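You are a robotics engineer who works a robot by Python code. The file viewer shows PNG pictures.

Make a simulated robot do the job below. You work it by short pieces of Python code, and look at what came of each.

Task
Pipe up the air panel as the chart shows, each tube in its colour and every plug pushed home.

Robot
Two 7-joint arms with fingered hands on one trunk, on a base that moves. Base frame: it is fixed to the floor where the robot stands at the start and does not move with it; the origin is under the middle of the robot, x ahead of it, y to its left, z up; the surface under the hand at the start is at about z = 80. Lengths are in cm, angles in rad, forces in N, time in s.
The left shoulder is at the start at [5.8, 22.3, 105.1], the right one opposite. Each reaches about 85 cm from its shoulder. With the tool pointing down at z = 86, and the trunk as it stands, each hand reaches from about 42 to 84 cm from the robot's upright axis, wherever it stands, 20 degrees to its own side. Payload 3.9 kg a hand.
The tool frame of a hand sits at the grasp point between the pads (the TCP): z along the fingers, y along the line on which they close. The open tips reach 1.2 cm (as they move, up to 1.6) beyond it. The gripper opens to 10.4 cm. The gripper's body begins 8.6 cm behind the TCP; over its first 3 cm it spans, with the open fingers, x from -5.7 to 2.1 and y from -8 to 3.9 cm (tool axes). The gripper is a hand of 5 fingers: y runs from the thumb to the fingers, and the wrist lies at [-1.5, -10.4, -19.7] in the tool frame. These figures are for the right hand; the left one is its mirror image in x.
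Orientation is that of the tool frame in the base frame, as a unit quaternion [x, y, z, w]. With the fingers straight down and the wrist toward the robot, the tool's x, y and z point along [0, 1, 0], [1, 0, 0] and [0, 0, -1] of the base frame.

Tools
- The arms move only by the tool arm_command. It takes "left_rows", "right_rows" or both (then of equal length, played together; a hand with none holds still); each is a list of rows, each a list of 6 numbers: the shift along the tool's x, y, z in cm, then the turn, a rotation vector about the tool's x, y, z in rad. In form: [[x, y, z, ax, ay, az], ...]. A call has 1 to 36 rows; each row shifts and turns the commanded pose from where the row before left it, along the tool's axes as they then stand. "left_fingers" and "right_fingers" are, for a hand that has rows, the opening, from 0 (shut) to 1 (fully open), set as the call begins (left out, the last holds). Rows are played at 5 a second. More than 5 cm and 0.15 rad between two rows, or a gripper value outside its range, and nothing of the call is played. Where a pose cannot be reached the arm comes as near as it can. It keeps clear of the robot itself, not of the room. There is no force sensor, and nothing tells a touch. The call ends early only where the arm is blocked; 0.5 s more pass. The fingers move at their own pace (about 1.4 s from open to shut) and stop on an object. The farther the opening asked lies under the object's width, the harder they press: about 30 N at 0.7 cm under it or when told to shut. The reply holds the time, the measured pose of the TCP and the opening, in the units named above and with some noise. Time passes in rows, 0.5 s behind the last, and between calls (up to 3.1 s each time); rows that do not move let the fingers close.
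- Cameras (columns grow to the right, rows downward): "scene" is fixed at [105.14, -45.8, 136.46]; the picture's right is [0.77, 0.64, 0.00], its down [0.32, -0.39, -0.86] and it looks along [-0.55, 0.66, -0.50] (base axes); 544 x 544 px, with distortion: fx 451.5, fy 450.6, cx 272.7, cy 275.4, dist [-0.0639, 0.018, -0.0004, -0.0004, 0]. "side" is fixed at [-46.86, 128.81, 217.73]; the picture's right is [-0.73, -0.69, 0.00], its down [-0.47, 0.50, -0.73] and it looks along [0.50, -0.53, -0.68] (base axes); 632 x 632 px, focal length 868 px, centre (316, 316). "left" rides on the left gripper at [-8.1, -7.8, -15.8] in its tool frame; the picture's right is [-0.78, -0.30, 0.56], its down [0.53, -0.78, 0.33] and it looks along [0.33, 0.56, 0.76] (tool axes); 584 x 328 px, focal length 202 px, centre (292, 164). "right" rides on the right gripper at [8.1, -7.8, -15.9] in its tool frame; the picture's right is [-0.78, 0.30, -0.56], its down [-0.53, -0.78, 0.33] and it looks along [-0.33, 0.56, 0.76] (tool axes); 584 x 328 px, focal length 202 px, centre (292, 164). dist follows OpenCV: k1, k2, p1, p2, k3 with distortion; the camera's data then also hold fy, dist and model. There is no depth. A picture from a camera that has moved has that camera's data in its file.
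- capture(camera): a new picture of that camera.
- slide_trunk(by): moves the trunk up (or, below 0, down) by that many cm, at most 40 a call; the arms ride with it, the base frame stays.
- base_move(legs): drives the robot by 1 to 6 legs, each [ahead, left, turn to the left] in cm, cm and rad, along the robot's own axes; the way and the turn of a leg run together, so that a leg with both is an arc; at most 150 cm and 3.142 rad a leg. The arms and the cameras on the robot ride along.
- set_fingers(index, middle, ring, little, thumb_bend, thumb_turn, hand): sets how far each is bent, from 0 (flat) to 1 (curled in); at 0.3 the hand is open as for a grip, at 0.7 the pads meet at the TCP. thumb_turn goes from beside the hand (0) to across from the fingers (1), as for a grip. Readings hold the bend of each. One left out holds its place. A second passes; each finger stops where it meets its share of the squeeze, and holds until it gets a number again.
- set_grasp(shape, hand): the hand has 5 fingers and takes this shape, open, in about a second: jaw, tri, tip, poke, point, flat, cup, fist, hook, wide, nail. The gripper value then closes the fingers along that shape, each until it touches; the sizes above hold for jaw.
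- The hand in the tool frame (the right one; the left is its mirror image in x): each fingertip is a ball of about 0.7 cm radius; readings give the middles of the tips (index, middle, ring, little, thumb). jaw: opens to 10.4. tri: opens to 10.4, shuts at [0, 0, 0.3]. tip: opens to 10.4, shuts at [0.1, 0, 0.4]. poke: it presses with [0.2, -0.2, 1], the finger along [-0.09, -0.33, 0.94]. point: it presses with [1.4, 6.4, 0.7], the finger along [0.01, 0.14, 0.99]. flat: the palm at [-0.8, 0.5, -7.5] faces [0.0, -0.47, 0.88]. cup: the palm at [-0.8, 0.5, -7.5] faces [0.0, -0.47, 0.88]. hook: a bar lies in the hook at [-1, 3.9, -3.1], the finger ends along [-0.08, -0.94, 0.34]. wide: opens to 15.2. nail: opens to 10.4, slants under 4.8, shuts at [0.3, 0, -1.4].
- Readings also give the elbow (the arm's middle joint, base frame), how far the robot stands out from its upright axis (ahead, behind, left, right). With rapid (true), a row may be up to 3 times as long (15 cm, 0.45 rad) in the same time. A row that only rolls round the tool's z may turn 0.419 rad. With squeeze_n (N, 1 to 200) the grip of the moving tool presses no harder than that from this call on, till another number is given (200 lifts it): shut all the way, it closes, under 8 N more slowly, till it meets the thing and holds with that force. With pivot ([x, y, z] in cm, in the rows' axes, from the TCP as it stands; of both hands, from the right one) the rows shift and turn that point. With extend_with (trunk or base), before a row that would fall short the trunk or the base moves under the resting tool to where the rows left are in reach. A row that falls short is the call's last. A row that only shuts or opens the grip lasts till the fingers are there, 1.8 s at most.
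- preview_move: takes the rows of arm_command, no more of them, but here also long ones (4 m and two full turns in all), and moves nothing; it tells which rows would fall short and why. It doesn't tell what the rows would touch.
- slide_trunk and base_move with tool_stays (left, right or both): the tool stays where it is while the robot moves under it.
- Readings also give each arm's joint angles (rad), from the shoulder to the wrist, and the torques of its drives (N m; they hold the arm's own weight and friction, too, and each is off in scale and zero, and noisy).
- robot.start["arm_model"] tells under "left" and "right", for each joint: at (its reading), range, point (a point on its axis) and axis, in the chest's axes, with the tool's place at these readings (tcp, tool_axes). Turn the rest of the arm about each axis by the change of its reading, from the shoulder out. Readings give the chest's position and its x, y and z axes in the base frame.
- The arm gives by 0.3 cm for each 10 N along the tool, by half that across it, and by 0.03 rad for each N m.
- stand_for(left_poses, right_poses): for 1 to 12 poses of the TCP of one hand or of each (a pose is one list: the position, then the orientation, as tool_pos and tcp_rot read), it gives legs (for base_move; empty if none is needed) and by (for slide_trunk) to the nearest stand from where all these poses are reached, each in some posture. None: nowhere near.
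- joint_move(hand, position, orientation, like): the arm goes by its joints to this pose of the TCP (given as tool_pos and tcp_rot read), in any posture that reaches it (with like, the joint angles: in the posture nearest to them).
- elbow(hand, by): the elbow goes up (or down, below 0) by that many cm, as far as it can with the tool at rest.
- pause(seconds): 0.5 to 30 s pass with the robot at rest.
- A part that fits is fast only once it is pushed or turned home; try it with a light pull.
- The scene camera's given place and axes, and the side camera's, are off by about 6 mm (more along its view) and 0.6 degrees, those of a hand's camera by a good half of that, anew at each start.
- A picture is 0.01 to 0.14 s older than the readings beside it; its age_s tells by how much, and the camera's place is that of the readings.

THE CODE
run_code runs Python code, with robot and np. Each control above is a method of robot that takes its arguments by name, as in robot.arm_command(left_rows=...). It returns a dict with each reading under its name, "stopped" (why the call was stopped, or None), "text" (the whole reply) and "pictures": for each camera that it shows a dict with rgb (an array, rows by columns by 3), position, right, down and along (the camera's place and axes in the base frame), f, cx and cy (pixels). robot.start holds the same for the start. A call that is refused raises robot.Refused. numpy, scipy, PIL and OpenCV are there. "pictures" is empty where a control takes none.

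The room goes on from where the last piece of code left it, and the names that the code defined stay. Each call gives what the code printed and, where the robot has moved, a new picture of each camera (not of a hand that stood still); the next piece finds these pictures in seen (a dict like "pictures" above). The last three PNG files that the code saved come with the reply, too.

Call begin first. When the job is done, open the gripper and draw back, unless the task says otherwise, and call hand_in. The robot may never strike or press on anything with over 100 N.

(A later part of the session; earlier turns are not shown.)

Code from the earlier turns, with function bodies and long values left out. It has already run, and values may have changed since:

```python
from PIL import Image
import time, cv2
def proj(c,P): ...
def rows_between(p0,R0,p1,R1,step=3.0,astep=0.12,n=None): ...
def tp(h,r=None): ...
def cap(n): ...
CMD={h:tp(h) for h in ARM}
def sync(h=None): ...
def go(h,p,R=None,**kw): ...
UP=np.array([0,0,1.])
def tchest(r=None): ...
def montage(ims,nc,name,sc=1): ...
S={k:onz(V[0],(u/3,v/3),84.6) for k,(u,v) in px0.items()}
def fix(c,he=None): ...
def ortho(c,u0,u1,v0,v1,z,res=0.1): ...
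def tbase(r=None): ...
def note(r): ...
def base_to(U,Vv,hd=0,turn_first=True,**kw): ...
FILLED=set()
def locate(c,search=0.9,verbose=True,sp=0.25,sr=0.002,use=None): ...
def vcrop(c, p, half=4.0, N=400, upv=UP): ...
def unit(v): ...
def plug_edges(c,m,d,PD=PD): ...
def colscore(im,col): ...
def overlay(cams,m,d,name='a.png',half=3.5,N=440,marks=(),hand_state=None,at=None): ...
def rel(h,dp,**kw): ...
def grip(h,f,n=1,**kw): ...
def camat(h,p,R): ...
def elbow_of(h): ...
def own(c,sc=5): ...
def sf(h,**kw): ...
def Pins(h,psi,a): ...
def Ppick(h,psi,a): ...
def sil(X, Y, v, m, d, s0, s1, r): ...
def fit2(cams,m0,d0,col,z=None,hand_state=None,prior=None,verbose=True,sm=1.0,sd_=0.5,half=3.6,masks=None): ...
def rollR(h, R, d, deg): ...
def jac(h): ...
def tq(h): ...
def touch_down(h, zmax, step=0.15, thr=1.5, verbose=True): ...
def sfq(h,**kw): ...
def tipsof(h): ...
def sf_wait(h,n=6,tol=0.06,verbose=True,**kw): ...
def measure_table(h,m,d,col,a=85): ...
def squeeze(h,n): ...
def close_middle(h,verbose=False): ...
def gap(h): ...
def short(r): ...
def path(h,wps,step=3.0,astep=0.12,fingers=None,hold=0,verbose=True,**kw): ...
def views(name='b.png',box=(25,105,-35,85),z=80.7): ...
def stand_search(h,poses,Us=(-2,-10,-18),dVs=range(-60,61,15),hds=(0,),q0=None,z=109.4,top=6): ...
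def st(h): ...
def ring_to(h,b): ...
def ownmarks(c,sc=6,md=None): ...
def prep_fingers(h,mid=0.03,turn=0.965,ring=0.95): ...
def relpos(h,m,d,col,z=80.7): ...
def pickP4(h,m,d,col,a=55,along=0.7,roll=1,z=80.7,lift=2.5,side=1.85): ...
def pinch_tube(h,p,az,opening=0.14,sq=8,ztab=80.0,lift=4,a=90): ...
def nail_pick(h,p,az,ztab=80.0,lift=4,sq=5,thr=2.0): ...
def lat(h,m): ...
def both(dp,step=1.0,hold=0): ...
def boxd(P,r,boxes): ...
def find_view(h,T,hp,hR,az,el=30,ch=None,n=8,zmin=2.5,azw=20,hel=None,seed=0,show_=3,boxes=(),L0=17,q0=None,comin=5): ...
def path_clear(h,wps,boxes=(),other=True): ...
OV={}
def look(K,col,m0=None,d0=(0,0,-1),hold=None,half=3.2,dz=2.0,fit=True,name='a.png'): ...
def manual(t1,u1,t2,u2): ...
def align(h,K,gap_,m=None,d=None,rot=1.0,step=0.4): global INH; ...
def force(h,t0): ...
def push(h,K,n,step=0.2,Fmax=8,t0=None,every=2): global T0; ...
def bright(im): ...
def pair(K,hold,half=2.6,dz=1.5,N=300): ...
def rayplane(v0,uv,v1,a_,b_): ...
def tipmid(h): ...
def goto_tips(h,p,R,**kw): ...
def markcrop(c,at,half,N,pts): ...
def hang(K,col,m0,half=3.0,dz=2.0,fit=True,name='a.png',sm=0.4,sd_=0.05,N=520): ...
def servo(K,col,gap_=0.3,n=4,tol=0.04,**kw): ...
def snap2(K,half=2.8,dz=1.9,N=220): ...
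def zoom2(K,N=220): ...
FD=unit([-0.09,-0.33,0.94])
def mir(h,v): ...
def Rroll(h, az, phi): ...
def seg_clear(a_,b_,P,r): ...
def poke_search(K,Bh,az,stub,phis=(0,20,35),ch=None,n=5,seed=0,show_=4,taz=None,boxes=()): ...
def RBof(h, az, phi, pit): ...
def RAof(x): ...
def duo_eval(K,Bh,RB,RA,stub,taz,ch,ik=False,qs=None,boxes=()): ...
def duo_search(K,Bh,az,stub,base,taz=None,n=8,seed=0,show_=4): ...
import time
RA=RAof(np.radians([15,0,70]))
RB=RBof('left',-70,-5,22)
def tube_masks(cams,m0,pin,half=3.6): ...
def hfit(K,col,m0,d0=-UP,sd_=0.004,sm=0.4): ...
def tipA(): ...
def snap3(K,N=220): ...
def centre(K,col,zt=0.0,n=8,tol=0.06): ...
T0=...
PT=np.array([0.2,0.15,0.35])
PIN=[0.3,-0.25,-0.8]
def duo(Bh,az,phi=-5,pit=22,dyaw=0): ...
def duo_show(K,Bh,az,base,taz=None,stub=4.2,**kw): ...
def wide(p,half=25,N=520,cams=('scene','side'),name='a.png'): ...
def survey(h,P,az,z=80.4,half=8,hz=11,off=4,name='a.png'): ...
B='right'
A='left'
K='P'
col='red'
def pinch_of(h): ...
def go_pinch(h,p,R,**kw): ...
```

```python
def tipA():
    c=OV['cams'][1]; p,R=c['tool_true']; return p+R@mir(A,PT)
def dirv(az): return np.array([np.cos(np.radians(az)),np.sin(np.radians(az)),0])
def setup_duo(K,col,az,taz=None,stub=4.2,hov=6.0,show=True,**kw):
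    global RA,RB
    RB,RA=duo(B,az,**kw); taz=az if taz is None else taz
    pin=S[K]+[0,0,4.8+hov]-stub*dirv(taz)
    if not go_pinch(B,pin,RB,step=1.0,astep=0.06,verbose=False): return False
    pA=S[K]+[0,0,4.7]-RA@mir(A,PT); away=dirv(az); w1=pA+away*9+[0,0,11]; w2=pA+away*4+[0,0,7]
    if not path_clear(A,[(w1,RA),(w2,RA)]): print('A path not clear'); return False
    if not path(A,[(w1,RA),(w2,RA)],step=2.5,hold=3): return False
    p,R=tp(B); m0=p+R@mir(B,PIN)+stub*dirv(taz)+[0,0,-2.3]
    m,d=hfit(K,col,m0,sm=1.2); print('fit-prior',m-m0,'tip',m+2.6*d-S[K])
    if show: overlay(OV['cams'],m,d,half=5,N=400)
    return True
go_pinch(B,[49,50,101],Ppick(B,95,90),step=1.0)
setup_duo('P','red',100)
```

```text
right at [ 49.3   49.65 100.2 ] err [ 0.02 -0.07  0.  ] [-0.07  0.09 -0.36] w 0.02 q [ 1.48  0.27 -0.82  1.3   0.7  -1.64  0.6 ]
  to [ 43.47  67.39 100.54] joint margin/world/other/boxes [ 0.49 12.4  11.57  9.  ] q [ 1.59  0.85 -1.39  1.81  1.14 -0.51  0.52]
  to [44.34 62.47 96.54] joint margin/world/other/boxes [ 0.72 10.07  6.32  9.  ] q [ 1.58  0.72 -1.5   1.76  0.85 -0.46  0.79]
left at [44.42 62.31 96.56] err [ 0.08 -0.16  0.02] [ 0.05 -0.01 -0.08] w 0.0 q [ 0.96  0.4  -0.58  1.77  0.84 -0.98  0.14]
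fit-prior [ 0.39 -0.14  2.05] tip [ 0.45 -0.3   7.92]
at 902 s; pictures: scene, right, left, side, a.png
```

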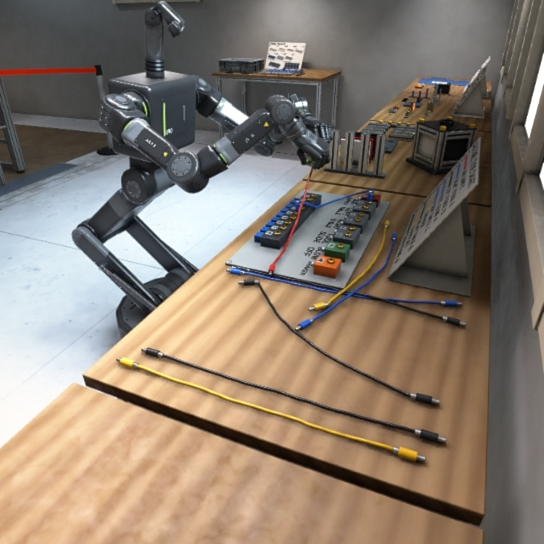

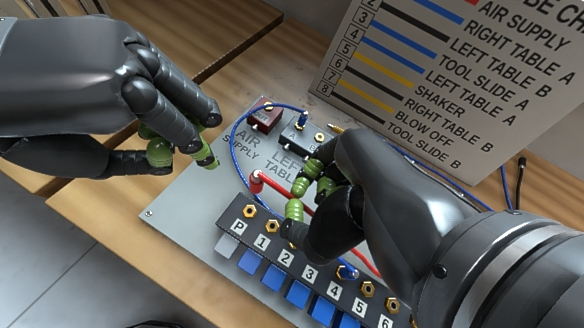

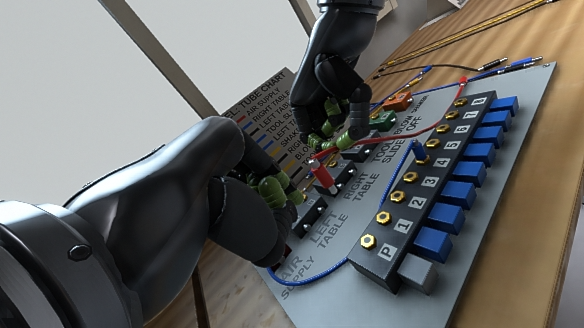

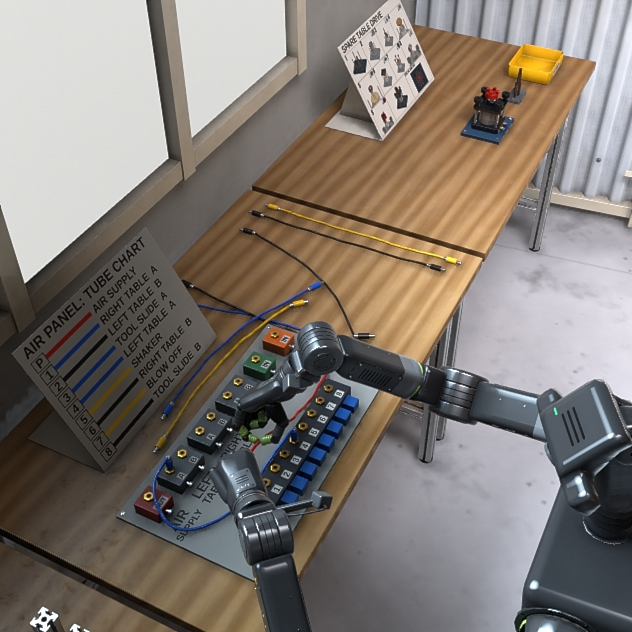

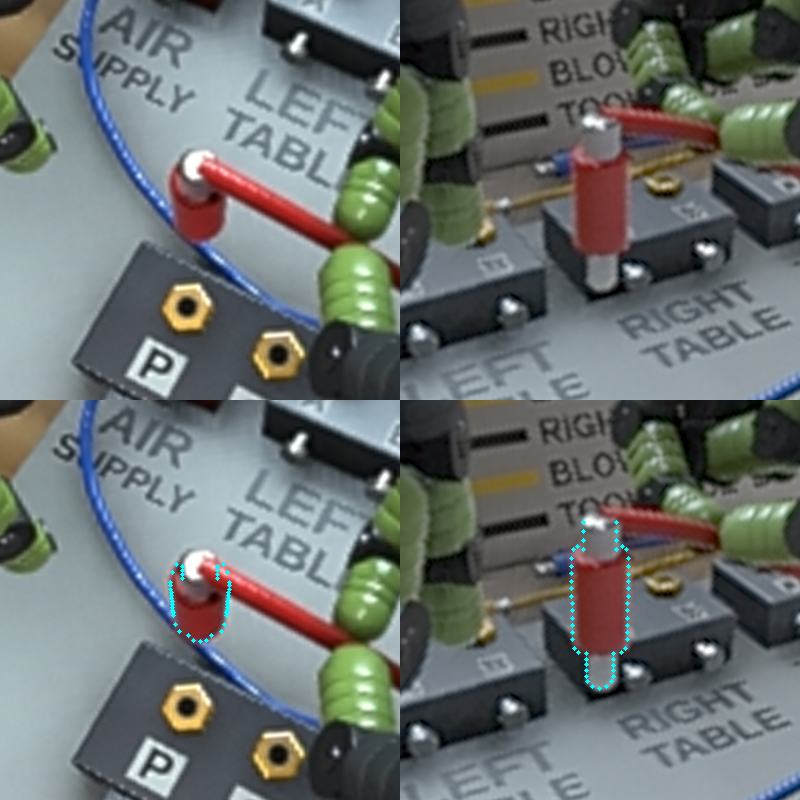

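```python
def tipof(K): return OV['m']+2.6*OV['d']-S[K]
def approach(K,col):
    e=-tipof(K)+[0,0,2.0]; rel(B,e,step=0.8,verbose=False,hold=2); hfit(K,col,OV['m']+e,sm=0.6)
    e=-tipof(K)+[0,0,0.7]; 
    if np.linalg.norm(e)>2.6: print('fit jumped',tipof(K)); return False
    rel(B,e,step=0.6,verbose=False)
    rel(A,S[K]+[0,0,7.0]-tipA(),step=1.2,verbose=False,hold=1); hfit(K,col,OV['m']+e)
    print('hover tip',tipof(K),'A',tipA()-S[K]); return np.linalg.norm(tipof(K)-[0,0,0.7])<0.8
def centre(K,col,zt=0.0,n=9,tol=0.06,verbose=False):
    for i in range(n):
        t=tipof(K)
        if np.hypot(*t[:2])<tol and abs(t[2]-zt)<0.1: print('centred',t,'after',i); return True
        if np.linalg.norm(t)>1.6: print('lost',t); return False
        z=zt if np.hypot(*t[:2])<0.16 else zt+0.15
        e=np.r_[-0.55*t[:2],0.7*(z-t[2])]; rel(B,e,verbose=False,hold=2); hfit(K,col,OV['m']+e)
        if verbose: print(e,'->',tipof(K))
    t=tipof(K); print('not centred',t); return np.hypot(*t[:2])<0.1 and abs(t[2]-zt)<0.15
def relq(h,dp,**kw):
    rows=rows_between(CMD[h][0],CMD[h][1],CMD[h][0]+np.array(dp,float),CMD[h][1],0.8,0.1); r=note(robot.arm_command(**{h+'_rows':rows},**kw))
    if r['stopped'] or short(r): sync(h); print('short'); return False
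    CMD[h]=(CMD[h][0]+np.array(dp,float),CMD[h][1]); return True
def press(K,col,follow=0.6,Fmax=30):
    global T0,PIM
    PIM=[snap3(K)]; relq(A,S[K]+[0,0,5.7]-tipA()); hfit(K,col,OV['m']); T0=tq(A); ok=False; fol=False; log=[]; zprev=0
    ea=(tipA()-S[K])[:2]; print('start tip',tipof(K),'A',tipA()-S[K])
    if np.hypot(*tipof(K)[:2])>0.2: print('tip moved off'); PIM.append(snap3(K)); relq(A,[0,0,1.3]); return False
    for i in range(18):
        dxy=-0.5*ea if i<2 else np.zeros(2)
        if not relq(A,np.r_[dxy,-0.25]): break
        F=force(A,T0); hfit(K,col,OV['m']+[0,0,-0.1]); t=tipof(K); ta=tipA()-S[K]; ea=ta[:2]; log.append((round(float(F),1),round(float(t[2]),2),round(float(ta[2]),2)))
        if i in (1,3,6): PIM.append(snap3(K))
        if (np.hypot(*t[:2])>0.33 and t[2]>-0.6) or (F>7 and t[2]>-0.4) or np.hypot(*ea)>0.6: print('abort',t,ta); break
        if t[2]<-0.5 and not fol and follow: fol=True; relq(B,[0,0,-follow])
        if F>9 and t[2]<-1.2 and t[2]<zprev-0.17: ok=True; break
        if F>Fmax: break
        zprev=t[2]
    print('F,tip z,A z:',log); PIM.append(snap3(K))
    relq(A,S[K]+[0,0,7.5]-tipA()); hfit(K,col,OV['m']); print('snap seen',ok,'free tip',tipof(K)); PIM.append(snap3(K)); montage(PIM,len(PIM),'a.png')
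    return ok and tipof(K)[2]<-1.1
ok=approach(K,col) and centre(K,col) and press(K,col); print(ok)
```

```text
hover tip [-0.42 -0.13  0.74] A [-0.13  0.13  6.88]
centred [ 0.04  0.03 -0.04] after 4
start tip [-0.    0.   -0.01] A [ 0.1  -0.09  5.89]
F,tip z,A z: [(-0.3, -0.29, 5.4), (0.6, -0.33, 5.29), (2.3, -0.54, 5.12), (5.9, -0.77, 5.04), (5.3, -0.98, 4.91), (7.5, -0.93, 4.79), (11.0, -0.91, 4.83), (12.3, -0.94, 4.78), (14.4, -1.05, 4.53), (11.5, -1.47, 4.16)]
snap seen True free tip [ 0.03  0.08 -1.44]
True
at 925 s; pictures: scene, right, left, side, a.png
```

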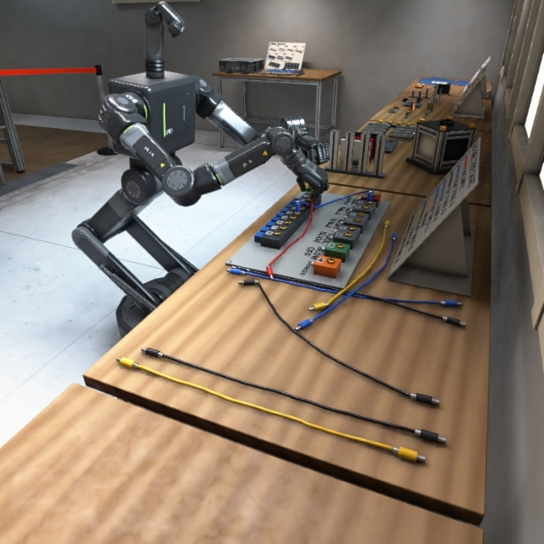

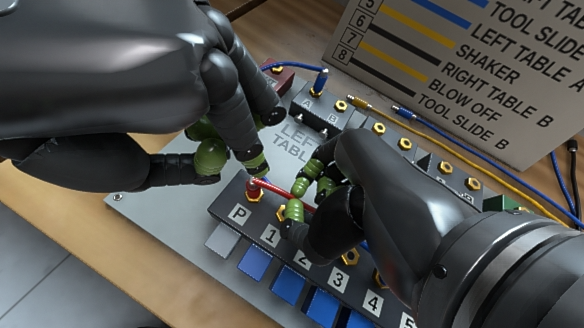

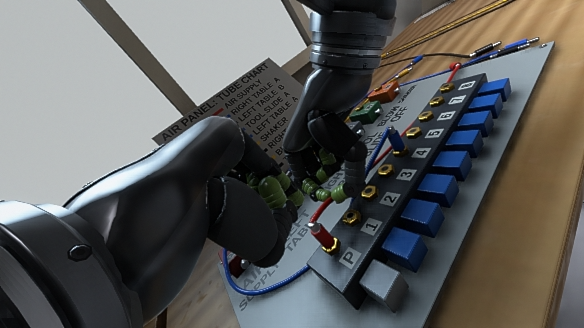

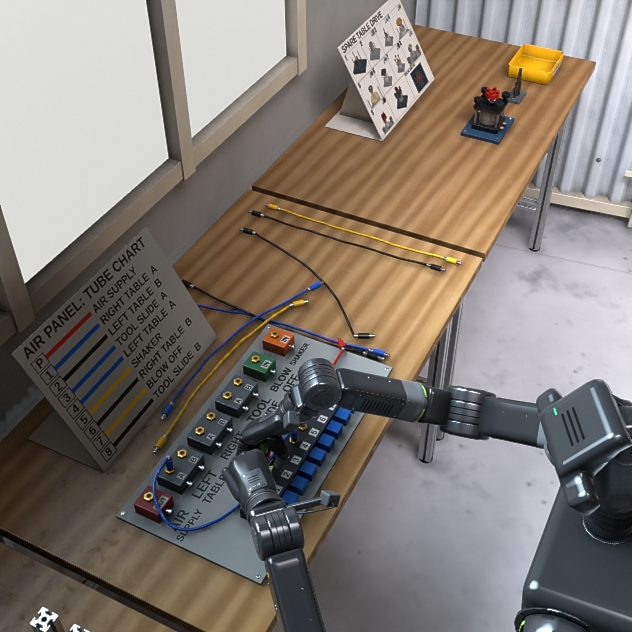

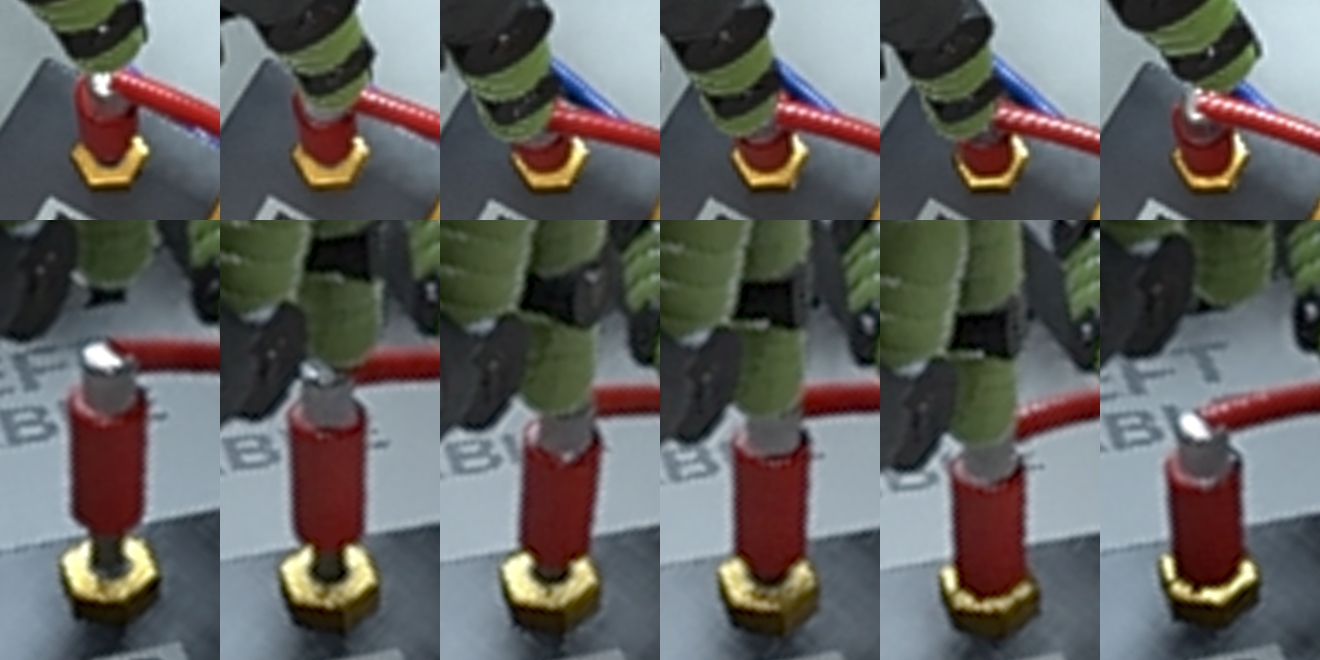

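```python
def release(K,col):
    FILLED.add(K); z0=tipof(K)[2]; away=unit(np.r_[(S[K]-pinch_of(B))[:2],0])
    rel(A,away*3+[0,0,4],step=1.5,verbose=False)
    rel(B,[0,0,2.2],step=0.6,verbose=False); hfit(K,col,OV['m']); print('tug: tip',tipof(K),'before',round(z0,2))
    rel(B,[0,0,-1.4],step=0.7,verbose=False); note(robot.arm_command(**{B+'_rows':[[0.]*6]*4,B+'_fingers':0.2}))
    rel(B,[0,0,5],step=1.0,verbose=False); rel(B,-away*3+[0,0,6],step=2,verbose=False); rel(A,away*6+[0,0,6],step=2,verbose=False)
def home(h,U=54,dV=22,z=105):
    b=tbase(); s=1 if h=='left' else -1; wp=[([b[0]+U,b[1]+s*dV,z],Ppick(h,-90*s,90))]
    return path(h,wp,verbose=False)
def roles(Bh):
    global A,B
    B=Bh; A='left' if Bh=='right' else 'right'
    note(robot.set_grasp(shape='poke',hand=A)); note(robot.set_grasp(shape='nail',hand=B))
    note(robot.arm_command(**{B+'_rows':[[0.]*6]*8,B+'_fingers':0.16},squeeze_n=6))
release(K,col); home('right',U=58); home('left',U=58); roles('left')
base_to(-10,2)
c=survey('left',[49,19],-90,z=80.8,half=10)
```

```text
tug: tip [-0.02  0.08 -1.35] before -1.44
base [-10.    1.5] -0.3
left locate n 6 rms 0.05 true-read at tcp [-0.09  0.13  0.08] rot [ 0.02  0.03 -0.13]
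at 949 s; pictures: scene, right, left, side, a.png
```

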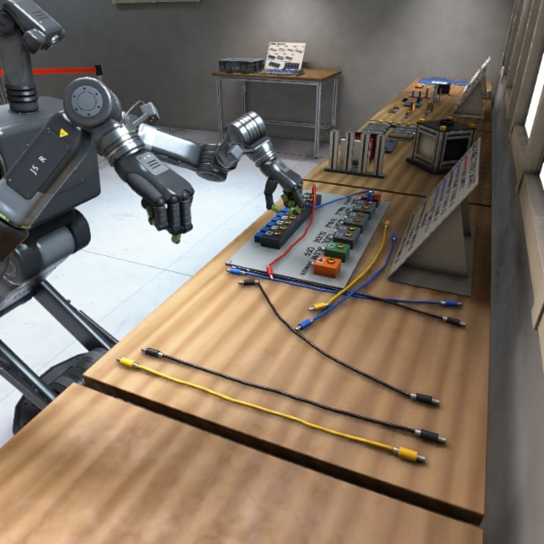

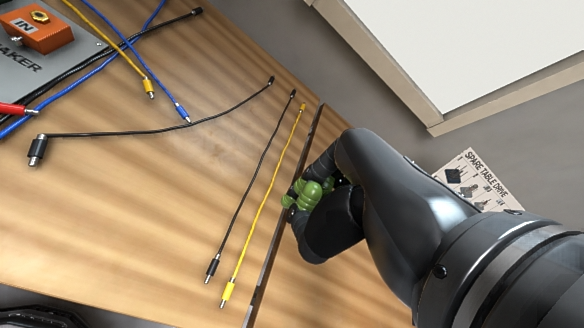

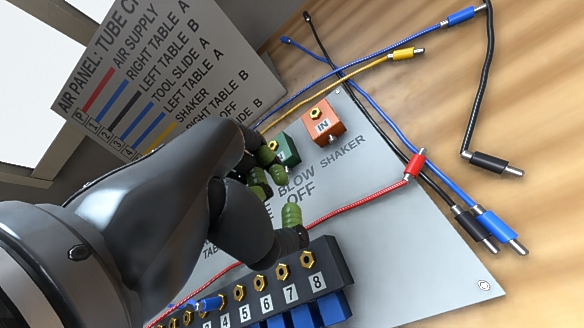

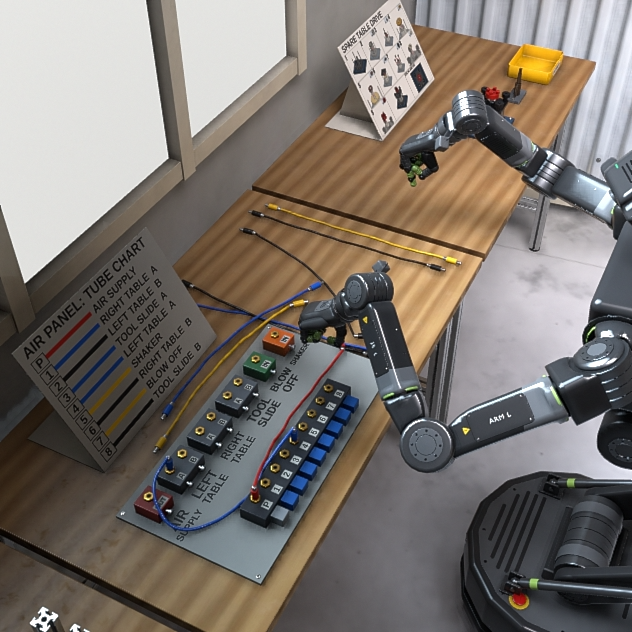

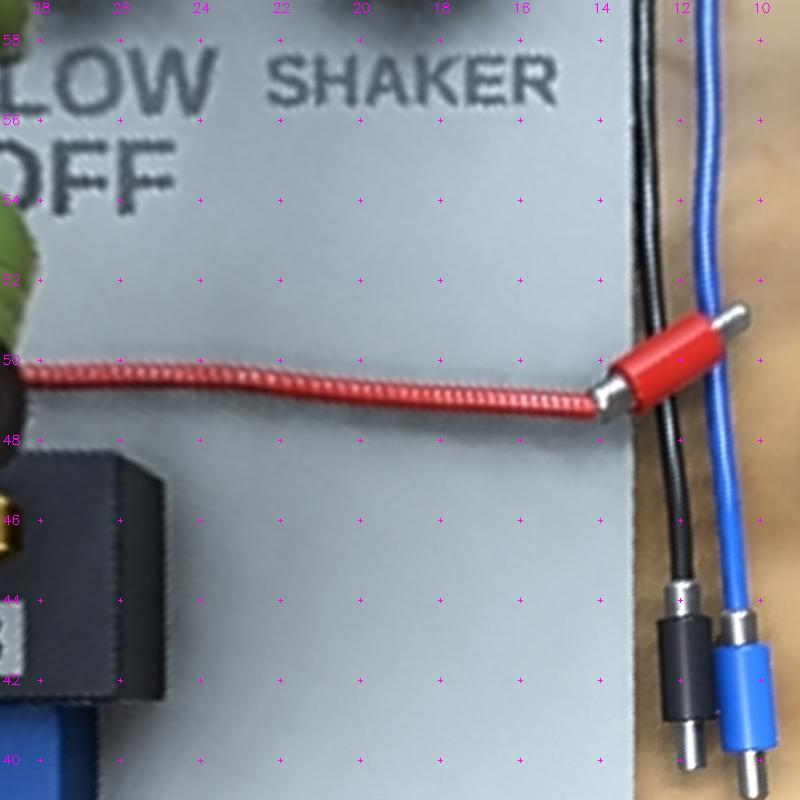

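```python
K='SU'
nail_pick(B,[49.15,18.3],-94,ztab=80.5,lift=7,sq=6)
go_pinch(B,[53,24,104],Ppick(B,-100,90),step=1.2)
base_to(-8,24); i1=ortho(fix(cap('side')),30,80,20,90,86,res=0.125); print(pinch_of(B))
go_pinch(B,[57,50,109],Ppick(B,-100,90),step=1.2)
base_to(-6,44); i2=ortho(fix(cap('side')),30,80,20,90,86,res=0.125); print(pinch_of(B))
montage([i1,i2],2,'b.png')
for az in (-55,-70): duo_show('SU','left',az,[-2,64,0])
```

```text
touch True [0.01 0.21 0.49]
left width 0.12 tips [-0.42, 0.63, -1.31] [-0.24, -1.16, -1.43] err [0.11 0.24 0.28]
t 955.9 w 0.12 I [-0.42  0.63 -1.31] M [ 0.91 -0.4  -4.66] R [ 2.46 -0.74 -5.53] T [-0.24 -1.16 -1.43]
t 958.2 w 0.0 I [-0.35  0.67 -1.24] M [ 0.85 -0.19 -5.87] R [ 2.58 -0.44 -6.54] T [-0.24 -1.16 -1.43]
left at [ 53.4   24.31 103.16] err [ 0.1   0.06 -0.04] [-0.06  0.1   0.1 ] w 0.0 q [ 1.45  0.54 -0.66  1.39  0.88 -1.67  0.32]
base [-8.36 23.98] -0.3
[ 55.28  46.7  103.89]
left at [ 57.3   50.16 108.4 ] err [ 0.   -0.09  0.2 ] [-0.04 -0.16 -0.06] w 0.0 q [ 1.59  0.52 -0.65  1.19  0.9  -1.69  0.18]
base [-5.47 43.95] -0.4
[ 59.63  70.1  109.09]
SU -55 [-2, 64, 0] {'mA': 0.3, 'mB': 0.8, 'ez': 101.8, 'tilt': 13.7, 'co': 3.6, 'cw': 2.0, 'vb': 1.5, 'va': 4.8, 'daz': 50.4, 'elA': 37.2, 'elB': 70.4, 'J': 13.9} [ 1.43  0.05 -0.87  0.38  2.06 -1.31 -1.39] [ 1.69  0.45 -1.66  1.54  0.94 -1.25  1.95]
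SU -70 [-2, 64, 0] {'mA': 0.6, 'mB': 0.9, 'ez': 99.9, 'tilt': 13.7, 'co': 3.6, 'cw': 2.3, 'vb': 1.5, 'va': 4.8, 'daz': 50.4, 'elA': 37.2, 'elB': 70.4, 'J': 2.9} [ 1.38  0.34 -1.22  0.98  2.22 -0.78 -1.05] [ 1.66  0.51 -1.61  1.48  1.03 -1.07  1.59]
at 969 s; pictures: scene, right, left, side, a.png, b.png
```

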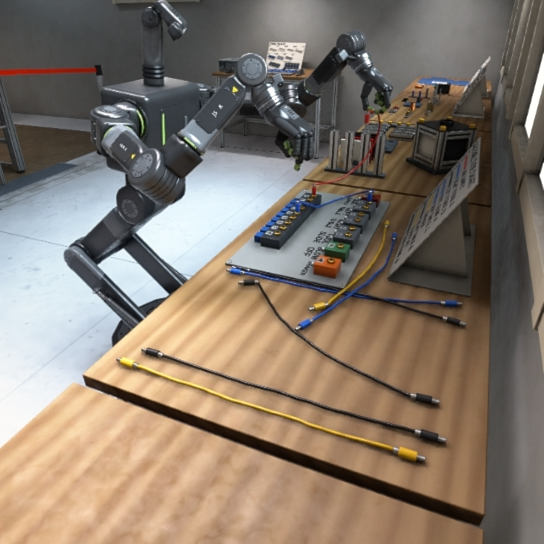

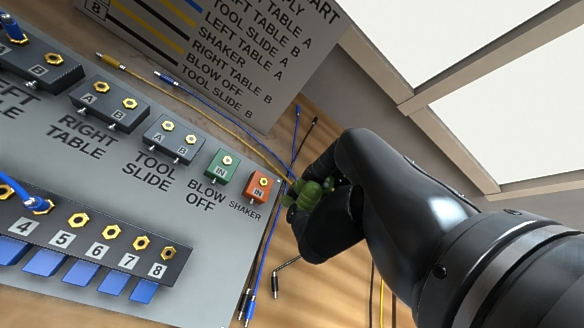

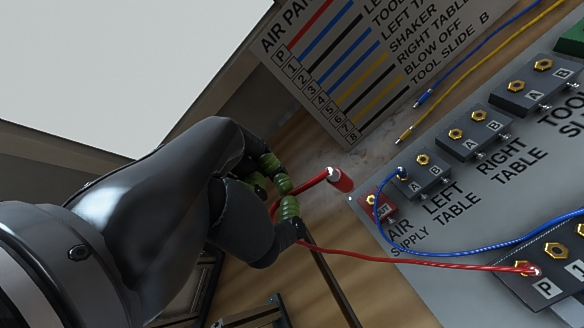

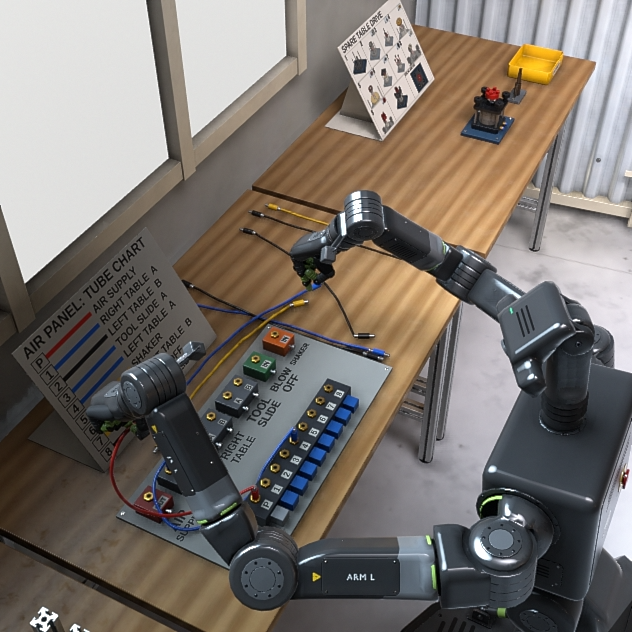

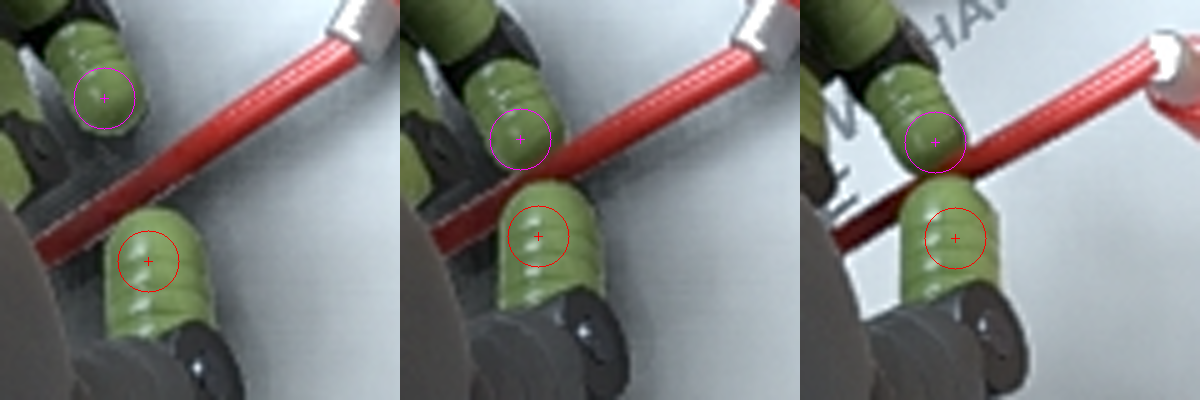

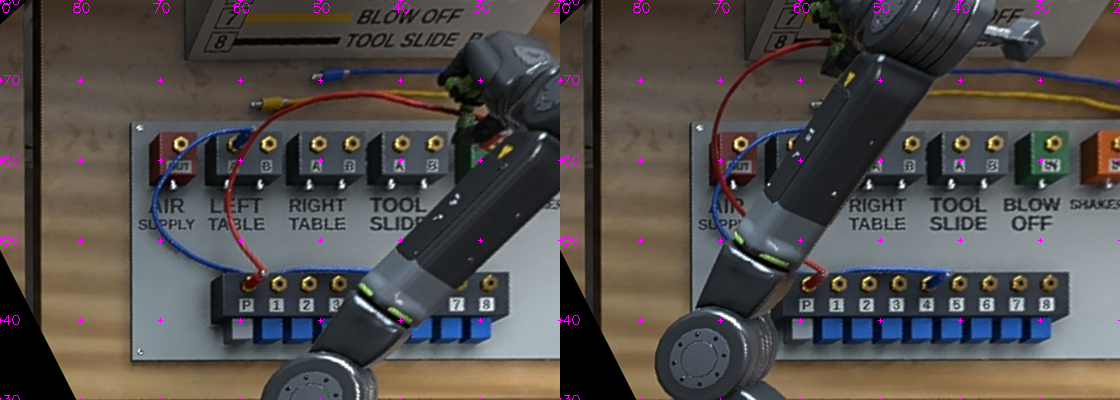

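```python
go_pinch(B,[60,72,102],Ppick(B,-85,90),step=1.2,verbose=False)
base_to(-2,64,tool_stays='left')
setup_duo('SU','red',-75,taz=-82)
VS=[vcrop(c,S['SU']+[0,0,2],5,500) for c in OV['cams']]; montage([bright(v['rgb']) for v in VS],2,'b.png')
```

```text
base [-1.88 64.17] -0.4
  to [ 65.21  57.65 100.54] joint margin/world/other/boxes [ 0.63 10.73 11.38  9.  ] q [ 1.48  0.45 -1.03  1.    2.06 -0.96 -0.85]
  to [63.92 62.48 96.54] joint margin/world/other/boxes [0.77 6.41 6.35 9.  ] q [ 1.44  0.44 -1.15  1.09  2.09 -0.79 -0.83]
right at [63.97 62.45 96.36] err [ 0.05 -0.03 -0.18] [-0.03 -0.09  0.12] w 0.0 q [ 1.19  0.22 -0.5   1.1   1.48 -1.13 -0.74]
fit-prior [0.04 0.63 2.79] tip [0.03 0.75 8.77]
at 985 s; pictures: scene, right, left, side, a.png, b.png
```

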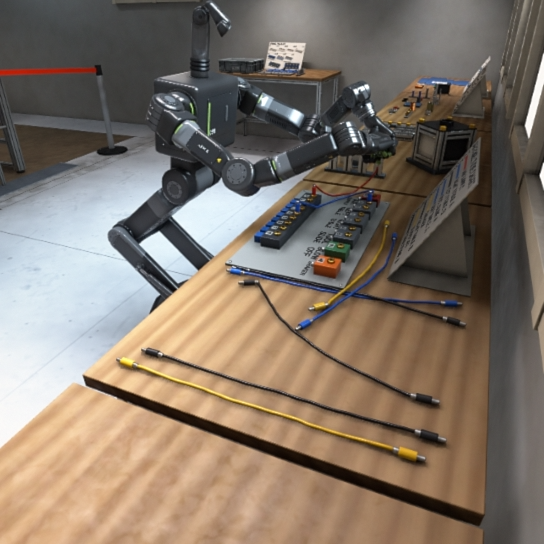

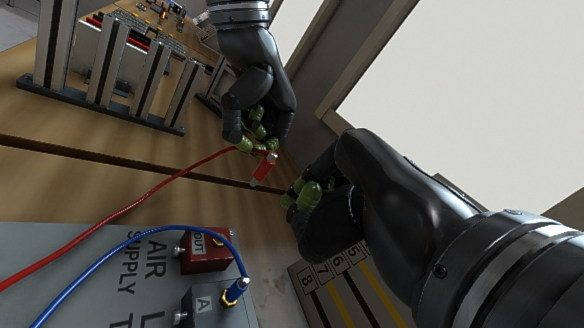

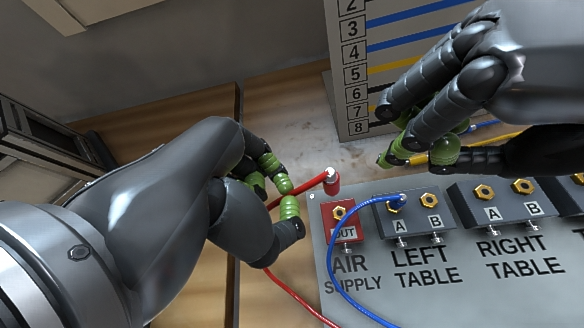

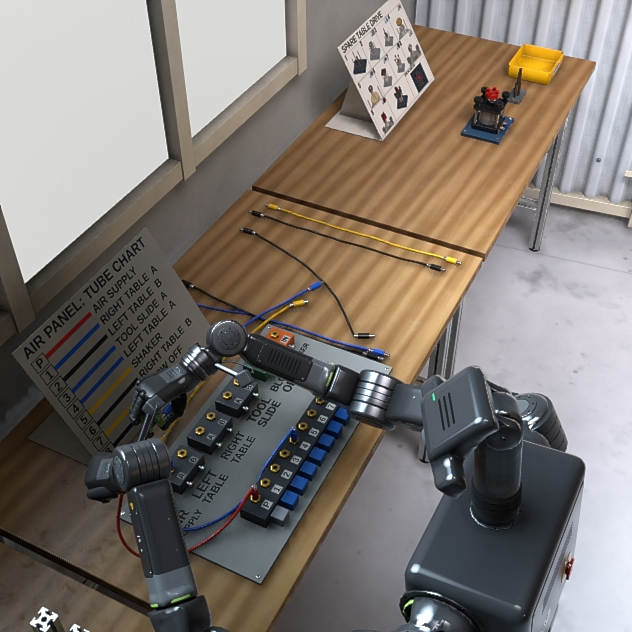

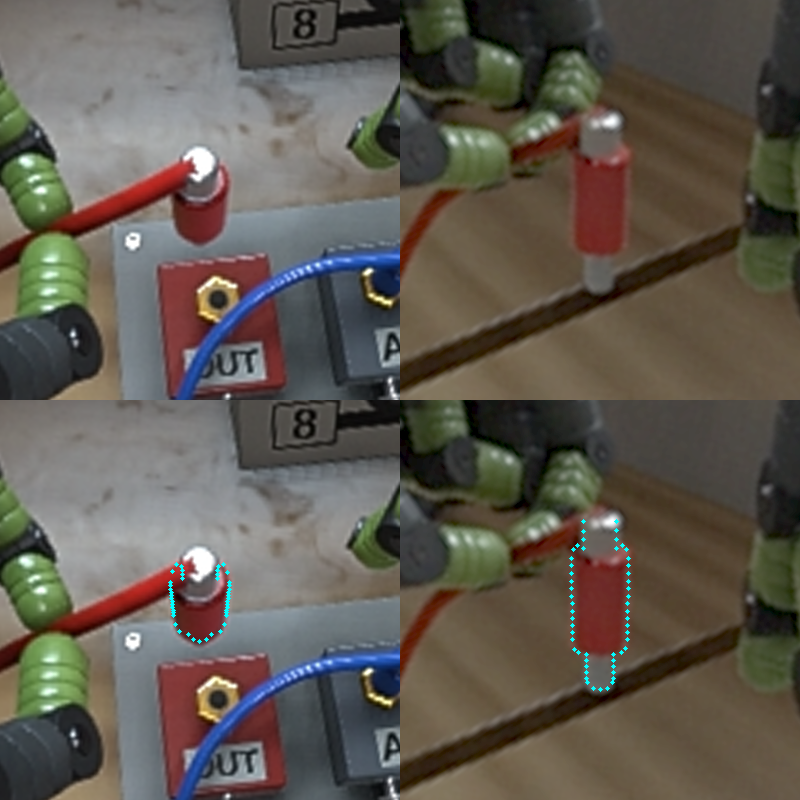

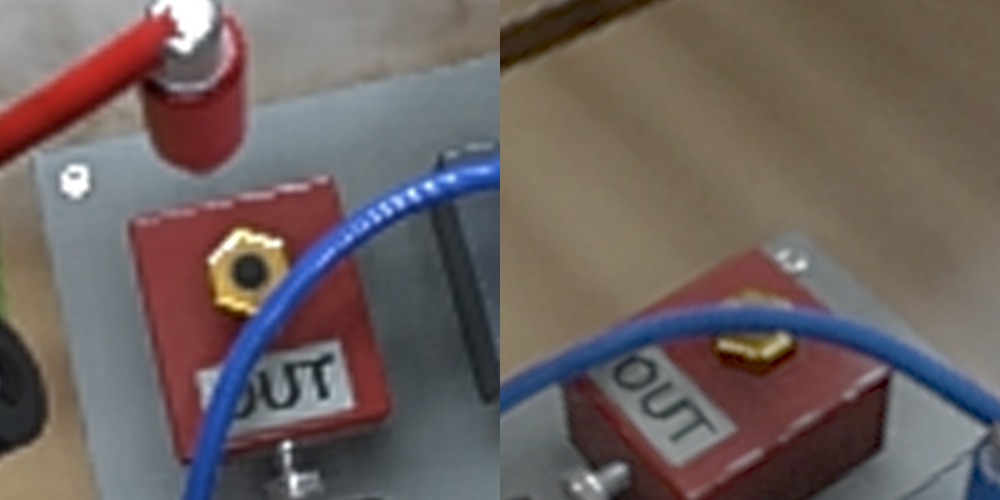

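```python
for uv in [(330,250),(283,300),(245,350),(220,410)]:
    for a_,b_ in [((300,322),(380,345)),((220,320),(300,322)),((120,340),(220,320)),((10,390),(120,340))]:
        q=rayplane(VS[0],uv,VS[1],a_,b_); u=proj(VS[1],q)[0]
        if a_[0]-3<=u[0]<=b_[0]+3: print(uv,q-S['SU'])
```

```text
(330, 250) [-0.22 -1.63  1.43]
(283, 300) [-0.94 -0.49  0.97]
(245, 350) [-1.68  0.49  0.34]
(220, 410) [-2.74  1.26 -0.08]
at 985 s; pictures: none, as the robot has not moved
```

```python
PD2={'rs':0.67,'hl':1.3,'rt':0.32,'lt':1.25,'rf':0.45,'lf':0.9}
def efit(cams,m0,col,pin=None,rng_=0.5,atip=None,prior=0.0):
    m=np.array(m0,float); N=160; half=4.0; px=N/2/half; data=[]
    for c in cams:
        v=vcrop(c,m,half,N); im=v['rgb'].astype(np.float32); Lg=np.log(im+12); Lg=cv2.GaussianBlur(Lg,(0,0),0.9)
        Gx=cv2.Sobel(Lg,cv2.CV_32F,1,0,ksize=3)/8; Gy=cv2.Sobel(Lg,cv2.CV_32F,0,1,ksize=3)/8
        P,Nn,L,ok=plug_edges(v,m,-UP,PD2); uv=proj(v,P); n2=proj(v,P+0.05*Nn)-uv; n2/=np.linalg.norm(n2,axis=1)[:,None]
        if pin is not None:
            a_,b_=proj(v,[m+[0,0,2.0],pin]); t=np.clip((uv-a_)@(b_-a_)/((b_-a_)@(b_-a_)),0,1); ok&=~((np.linalg.norm(uv-a_-t[:,None]*(b_-a_),axis=1)<0.42*px)&(t>0.02))
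        if atip is not None:
            dirs=P-v['position']; dirs/=np.linalg.norm(dirs,axis=1)[:,None]
            for s_ in (0,0.7,1.4,2.1):
                q=atip[0]+s_*atip[1]-v['position']; ok&=np.linalg.norm(q-(dirs@q)[:,None]*dirs,axis=1)>0.85+0.08*s_
        uv,n2,L=uv[ok],n2[ok],L[ok]; J=np.array([(proj(v,m+0.1*e)[0]-proj(v,m)[0])*10 for e in np.eye(3)])
        C=cv2.GaussianBlur(inscore(im,col),(0,0),0.8); w=np.array([1,0.6,0.6,1.0,0.3])[L]
        if abs(v['along'][2])>0.8: w=w*np.array([0.7,1,1,1.3,1])[L]
        data.append((Gx,Gy,C,uv,n2,L,w,J))
    def score(D):
        tot=np.zeros(len(D))
        for Gx,Gy,C,uv,n2,L,w,J in data:
            if len(uv)==0: continue
            q=(uv[None]+(D@J)[:,None]-0.5).astype(np.float32); f=lambda I,q:cv2.remap(I,q[...,0],q[...,1],cv2.INTER_LINEAR,borderMode=cv2.BORDER_REPLICATE)
            g=np.sqrt(((f(Gx,q)*n2[None,:,0:1]+f(Gy,q)*n2[None,:,1:2])**2).mean(-1)); g=g/(g+0.06)
            sl=(L==0)|(L==3); ci=f(C,(q-n2[None]*0.17*px).astype(np.float32)); co=f(C,(q+n2[None]*0.17*px).astype(np.float32))
            tot+=(np.where(sl[None],g*(0.25+0.75*ci)*(1-0.4*co),g*(1-0.7*ci))*w).sum(1)
        return tot-prior*(D**2).sum(1)
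    d0=np.zeros(3)
    for r_,n in [(rng_,int(2*rng_/0.08)+1),(0.08,9)]:
        g=np.linspace(-r_,r_,min(n,29)); D=d0+np.stack(np.meshgrid(g,g,g),-1).reshape(-1,3); s_=score(D); d0=D[s_.argmax()]
    return m+d0,s_.max()/sum(d[6].sum() for d in data)
def inscore(im,col):
    if col!='black': return colscore(im,col).astype(np.float32)
    Y=im.mean(-1); ref=np.percentile(Y,60); return np.clip((0.72-Y/max(ref,1))/0.25,0,1).astype(np.float32)
def ov2(cams,m,name='a.png',half=4,N=440,at=None,marks=()):
    ims=[];raw=[]
    for c in cams:
        v=vcrop(c,m if at is None else at,half,N); im=bright(v['rgb']).copy(); raw.append(im.copy()); P,Nn,L,ok=plug_edges(v,m,-UP,PD2)
        for p in proj(v,P[ok]): cv2.circle(im,(int(p[0]),int(p[1])),1,(0,255,255),-1)
        for q in marks: p=proj(v,q)[0]; cv2.drawMarker(im,(int(p[0]),int(p[1])),(255,0,255),cv2.MARKER_CROSS,9,1)
        ims.append(im)
    montage([raw[0],ims[0],raw[1],ims[1]],4,name)
def pinT(): p,R=OV['tool']; return p+R@mir(B,PIN)
m=OV['m']; t_=time.time(); me,sc_=efit(OV['cams'],m+[0.2,-0.2,0.2],col,pinT()); print(me-m,sc_,time.time()-t_)
e=-tipof(K)+[0,0,2.0]; rel(B,e,step=0.8,verbose=False,hold=2); m0=m+e; hfit(K,col,m0,sm=0.6); print('colour',tipof(K))
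me,sc_=efit(OV['cams'],m0,col,pinT(),rng_=1.0); print('edge',me-[0,0,2.6]-S[K],sc_); ov2(OV['cams'],me,N=360)
```

```text
[-0.03 -0.01 -0.01] 0.5474462689658716 0.09544920921325684
colour [ 0.13 -0.18  1.52]
edge [ 0.12 -0.2   1.54] 0.6450443429702678
at 988 s; pictures: scene, left, side, a.png
```

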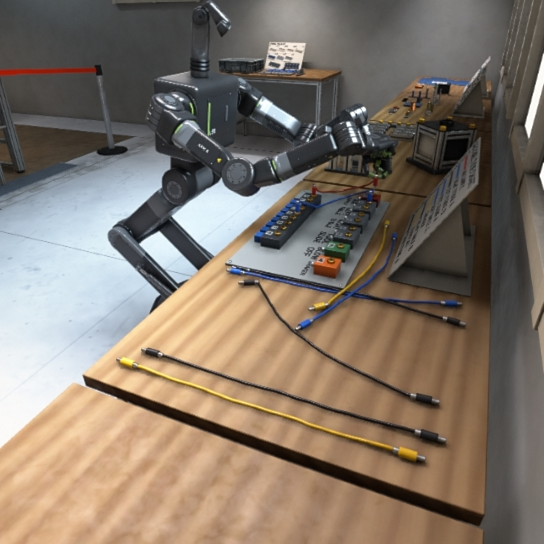

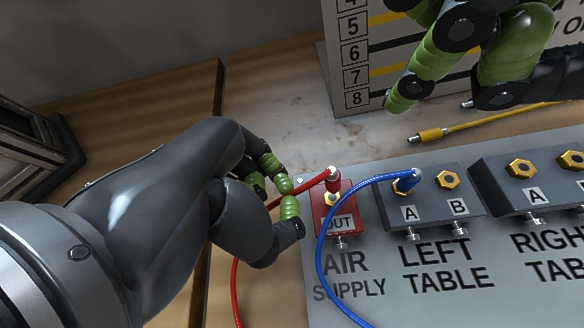

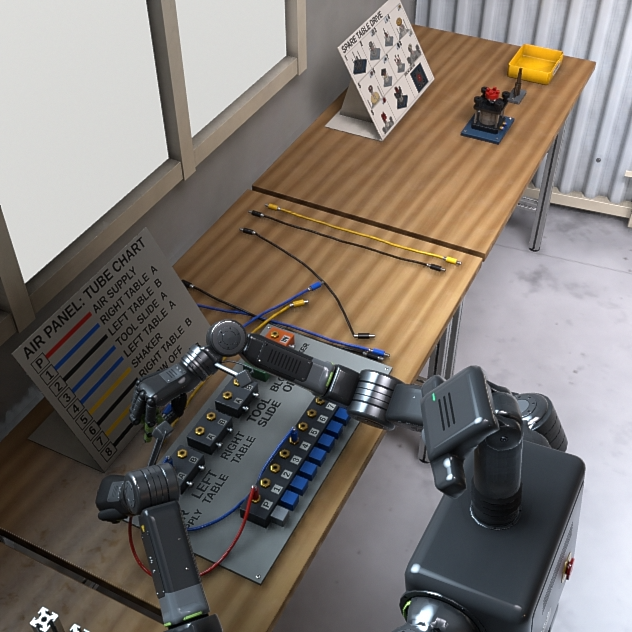

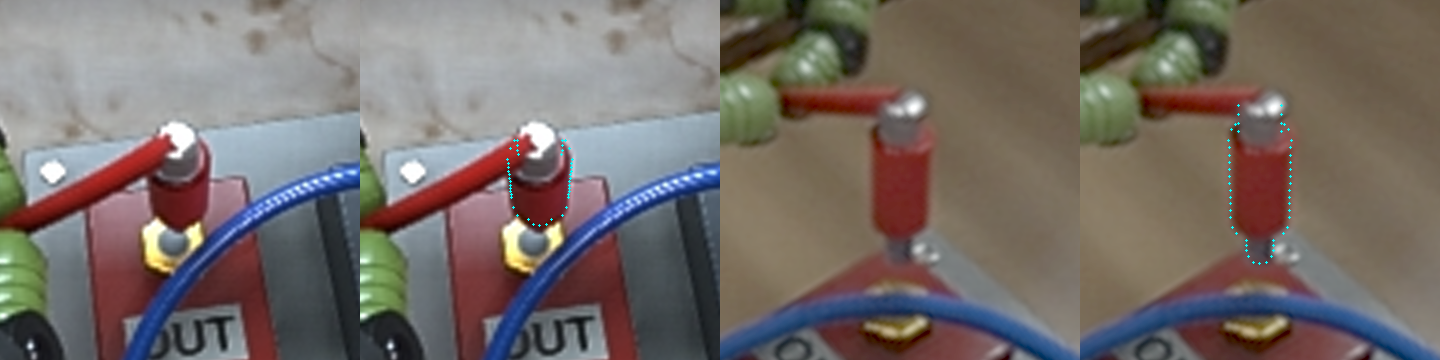

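```python
CAMS=[]
def hfit(K,col,m0,d0=None,sd_=None,sm=0.4):
    cams=[locate(cap(hh),verbose=False) for hh in (B,A)]; p,R=cams[0]['tool_true']; pin=p+R@mir(B,PIN); pa,Ra=cams[1]['tool_true']; at=(pa+Ra@mir(A,PT),-Ra@mir(A,FD))
    m,s_=efit(cams,m0,col,pin,rng_=min(sm*1.0,1.1),atip=at,prior=2.0 if sm<0.5 else 0.3)
    if sm>0.5: m,s_=efit(cams,m,col,pin,rng_=0.4,atip=at)
    OV.update(cams=cams,m=m,d=-UP,K=K,tool=(p,R),score=s_); return m,-UP
OV['m']=me; OV['d']=-UP
ok=approach(K,col); CAMS+=OV['cams']; print(OV['score']); ov2(OV['cams'],OV['m'],name='b.png',N=360,marks=[S[K]])
ok=ok and centre(K,col,verbose=True) and press(K,col); print(ok)
```

```text
hover tip [ 0.16 -0.08  0.72] A [0.05 0.07 7.15]
0.6792691542265219
[-0.09  0.04 -0.4 ] -> [0.27 0.08 0.  ]
[-0.15 -0.05  0.1 ] -> [ 0.02 -0.06  0.23]
[-0.01  0.03 -0.16] -> [0.03 0.05 0.09]
[-0.02 -0.03 -0.06] -> [ 0.03 -0.14  0.09]
[-0.02  0.08 -0.06] -> [-0.   -0.1   0.05]
[ 0.    0.06 -0.03] -> [ 0.02  0.17 -0.01]
[-0.01 -0.1   0.11] -> [ 0.05  0.1  -0.08]
[-0.03 -0.05  0.05] -> [-0.04 -0.12  0.14]
[ 0.02  0.06 -0.1 ] -> [ 0.02  0.01 -0.06]
not centred [ 0.02  0.01 -0.06]
start tip [-0.02  0.05 -0.12] A [-0.    0.17  5.65]
F,tip z,A z: [(0.9, -0.34, 5.21), (2.1, -0.42, 5.03), (3.0, -0.42, 4.91), (3.8, -0.42, 4.86), (5.1, -0.58, 4.64), (6.5, -0.8, 4.38), (9.0, -0.72, 4.38), (11.0, -0.7, 4.33), (13.3, -0.72, 4.27), (15.1, -0.64, 4.12), (16.4, -0.76, 4.08), (19.5, -0.7, 4.1), (23.4, -0.42, 4.06), (22.1, -0.54, 3.81), (23.4, -0.52, 3.67), (25.1, -1.08, 3.66), (28.0, -1.6, 3.59)]
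snap seen True free tip [ 0.16 -0.13 -1.32]
True
at 1016 s; pictures: scene, right, left, side, b.png, a.png
```

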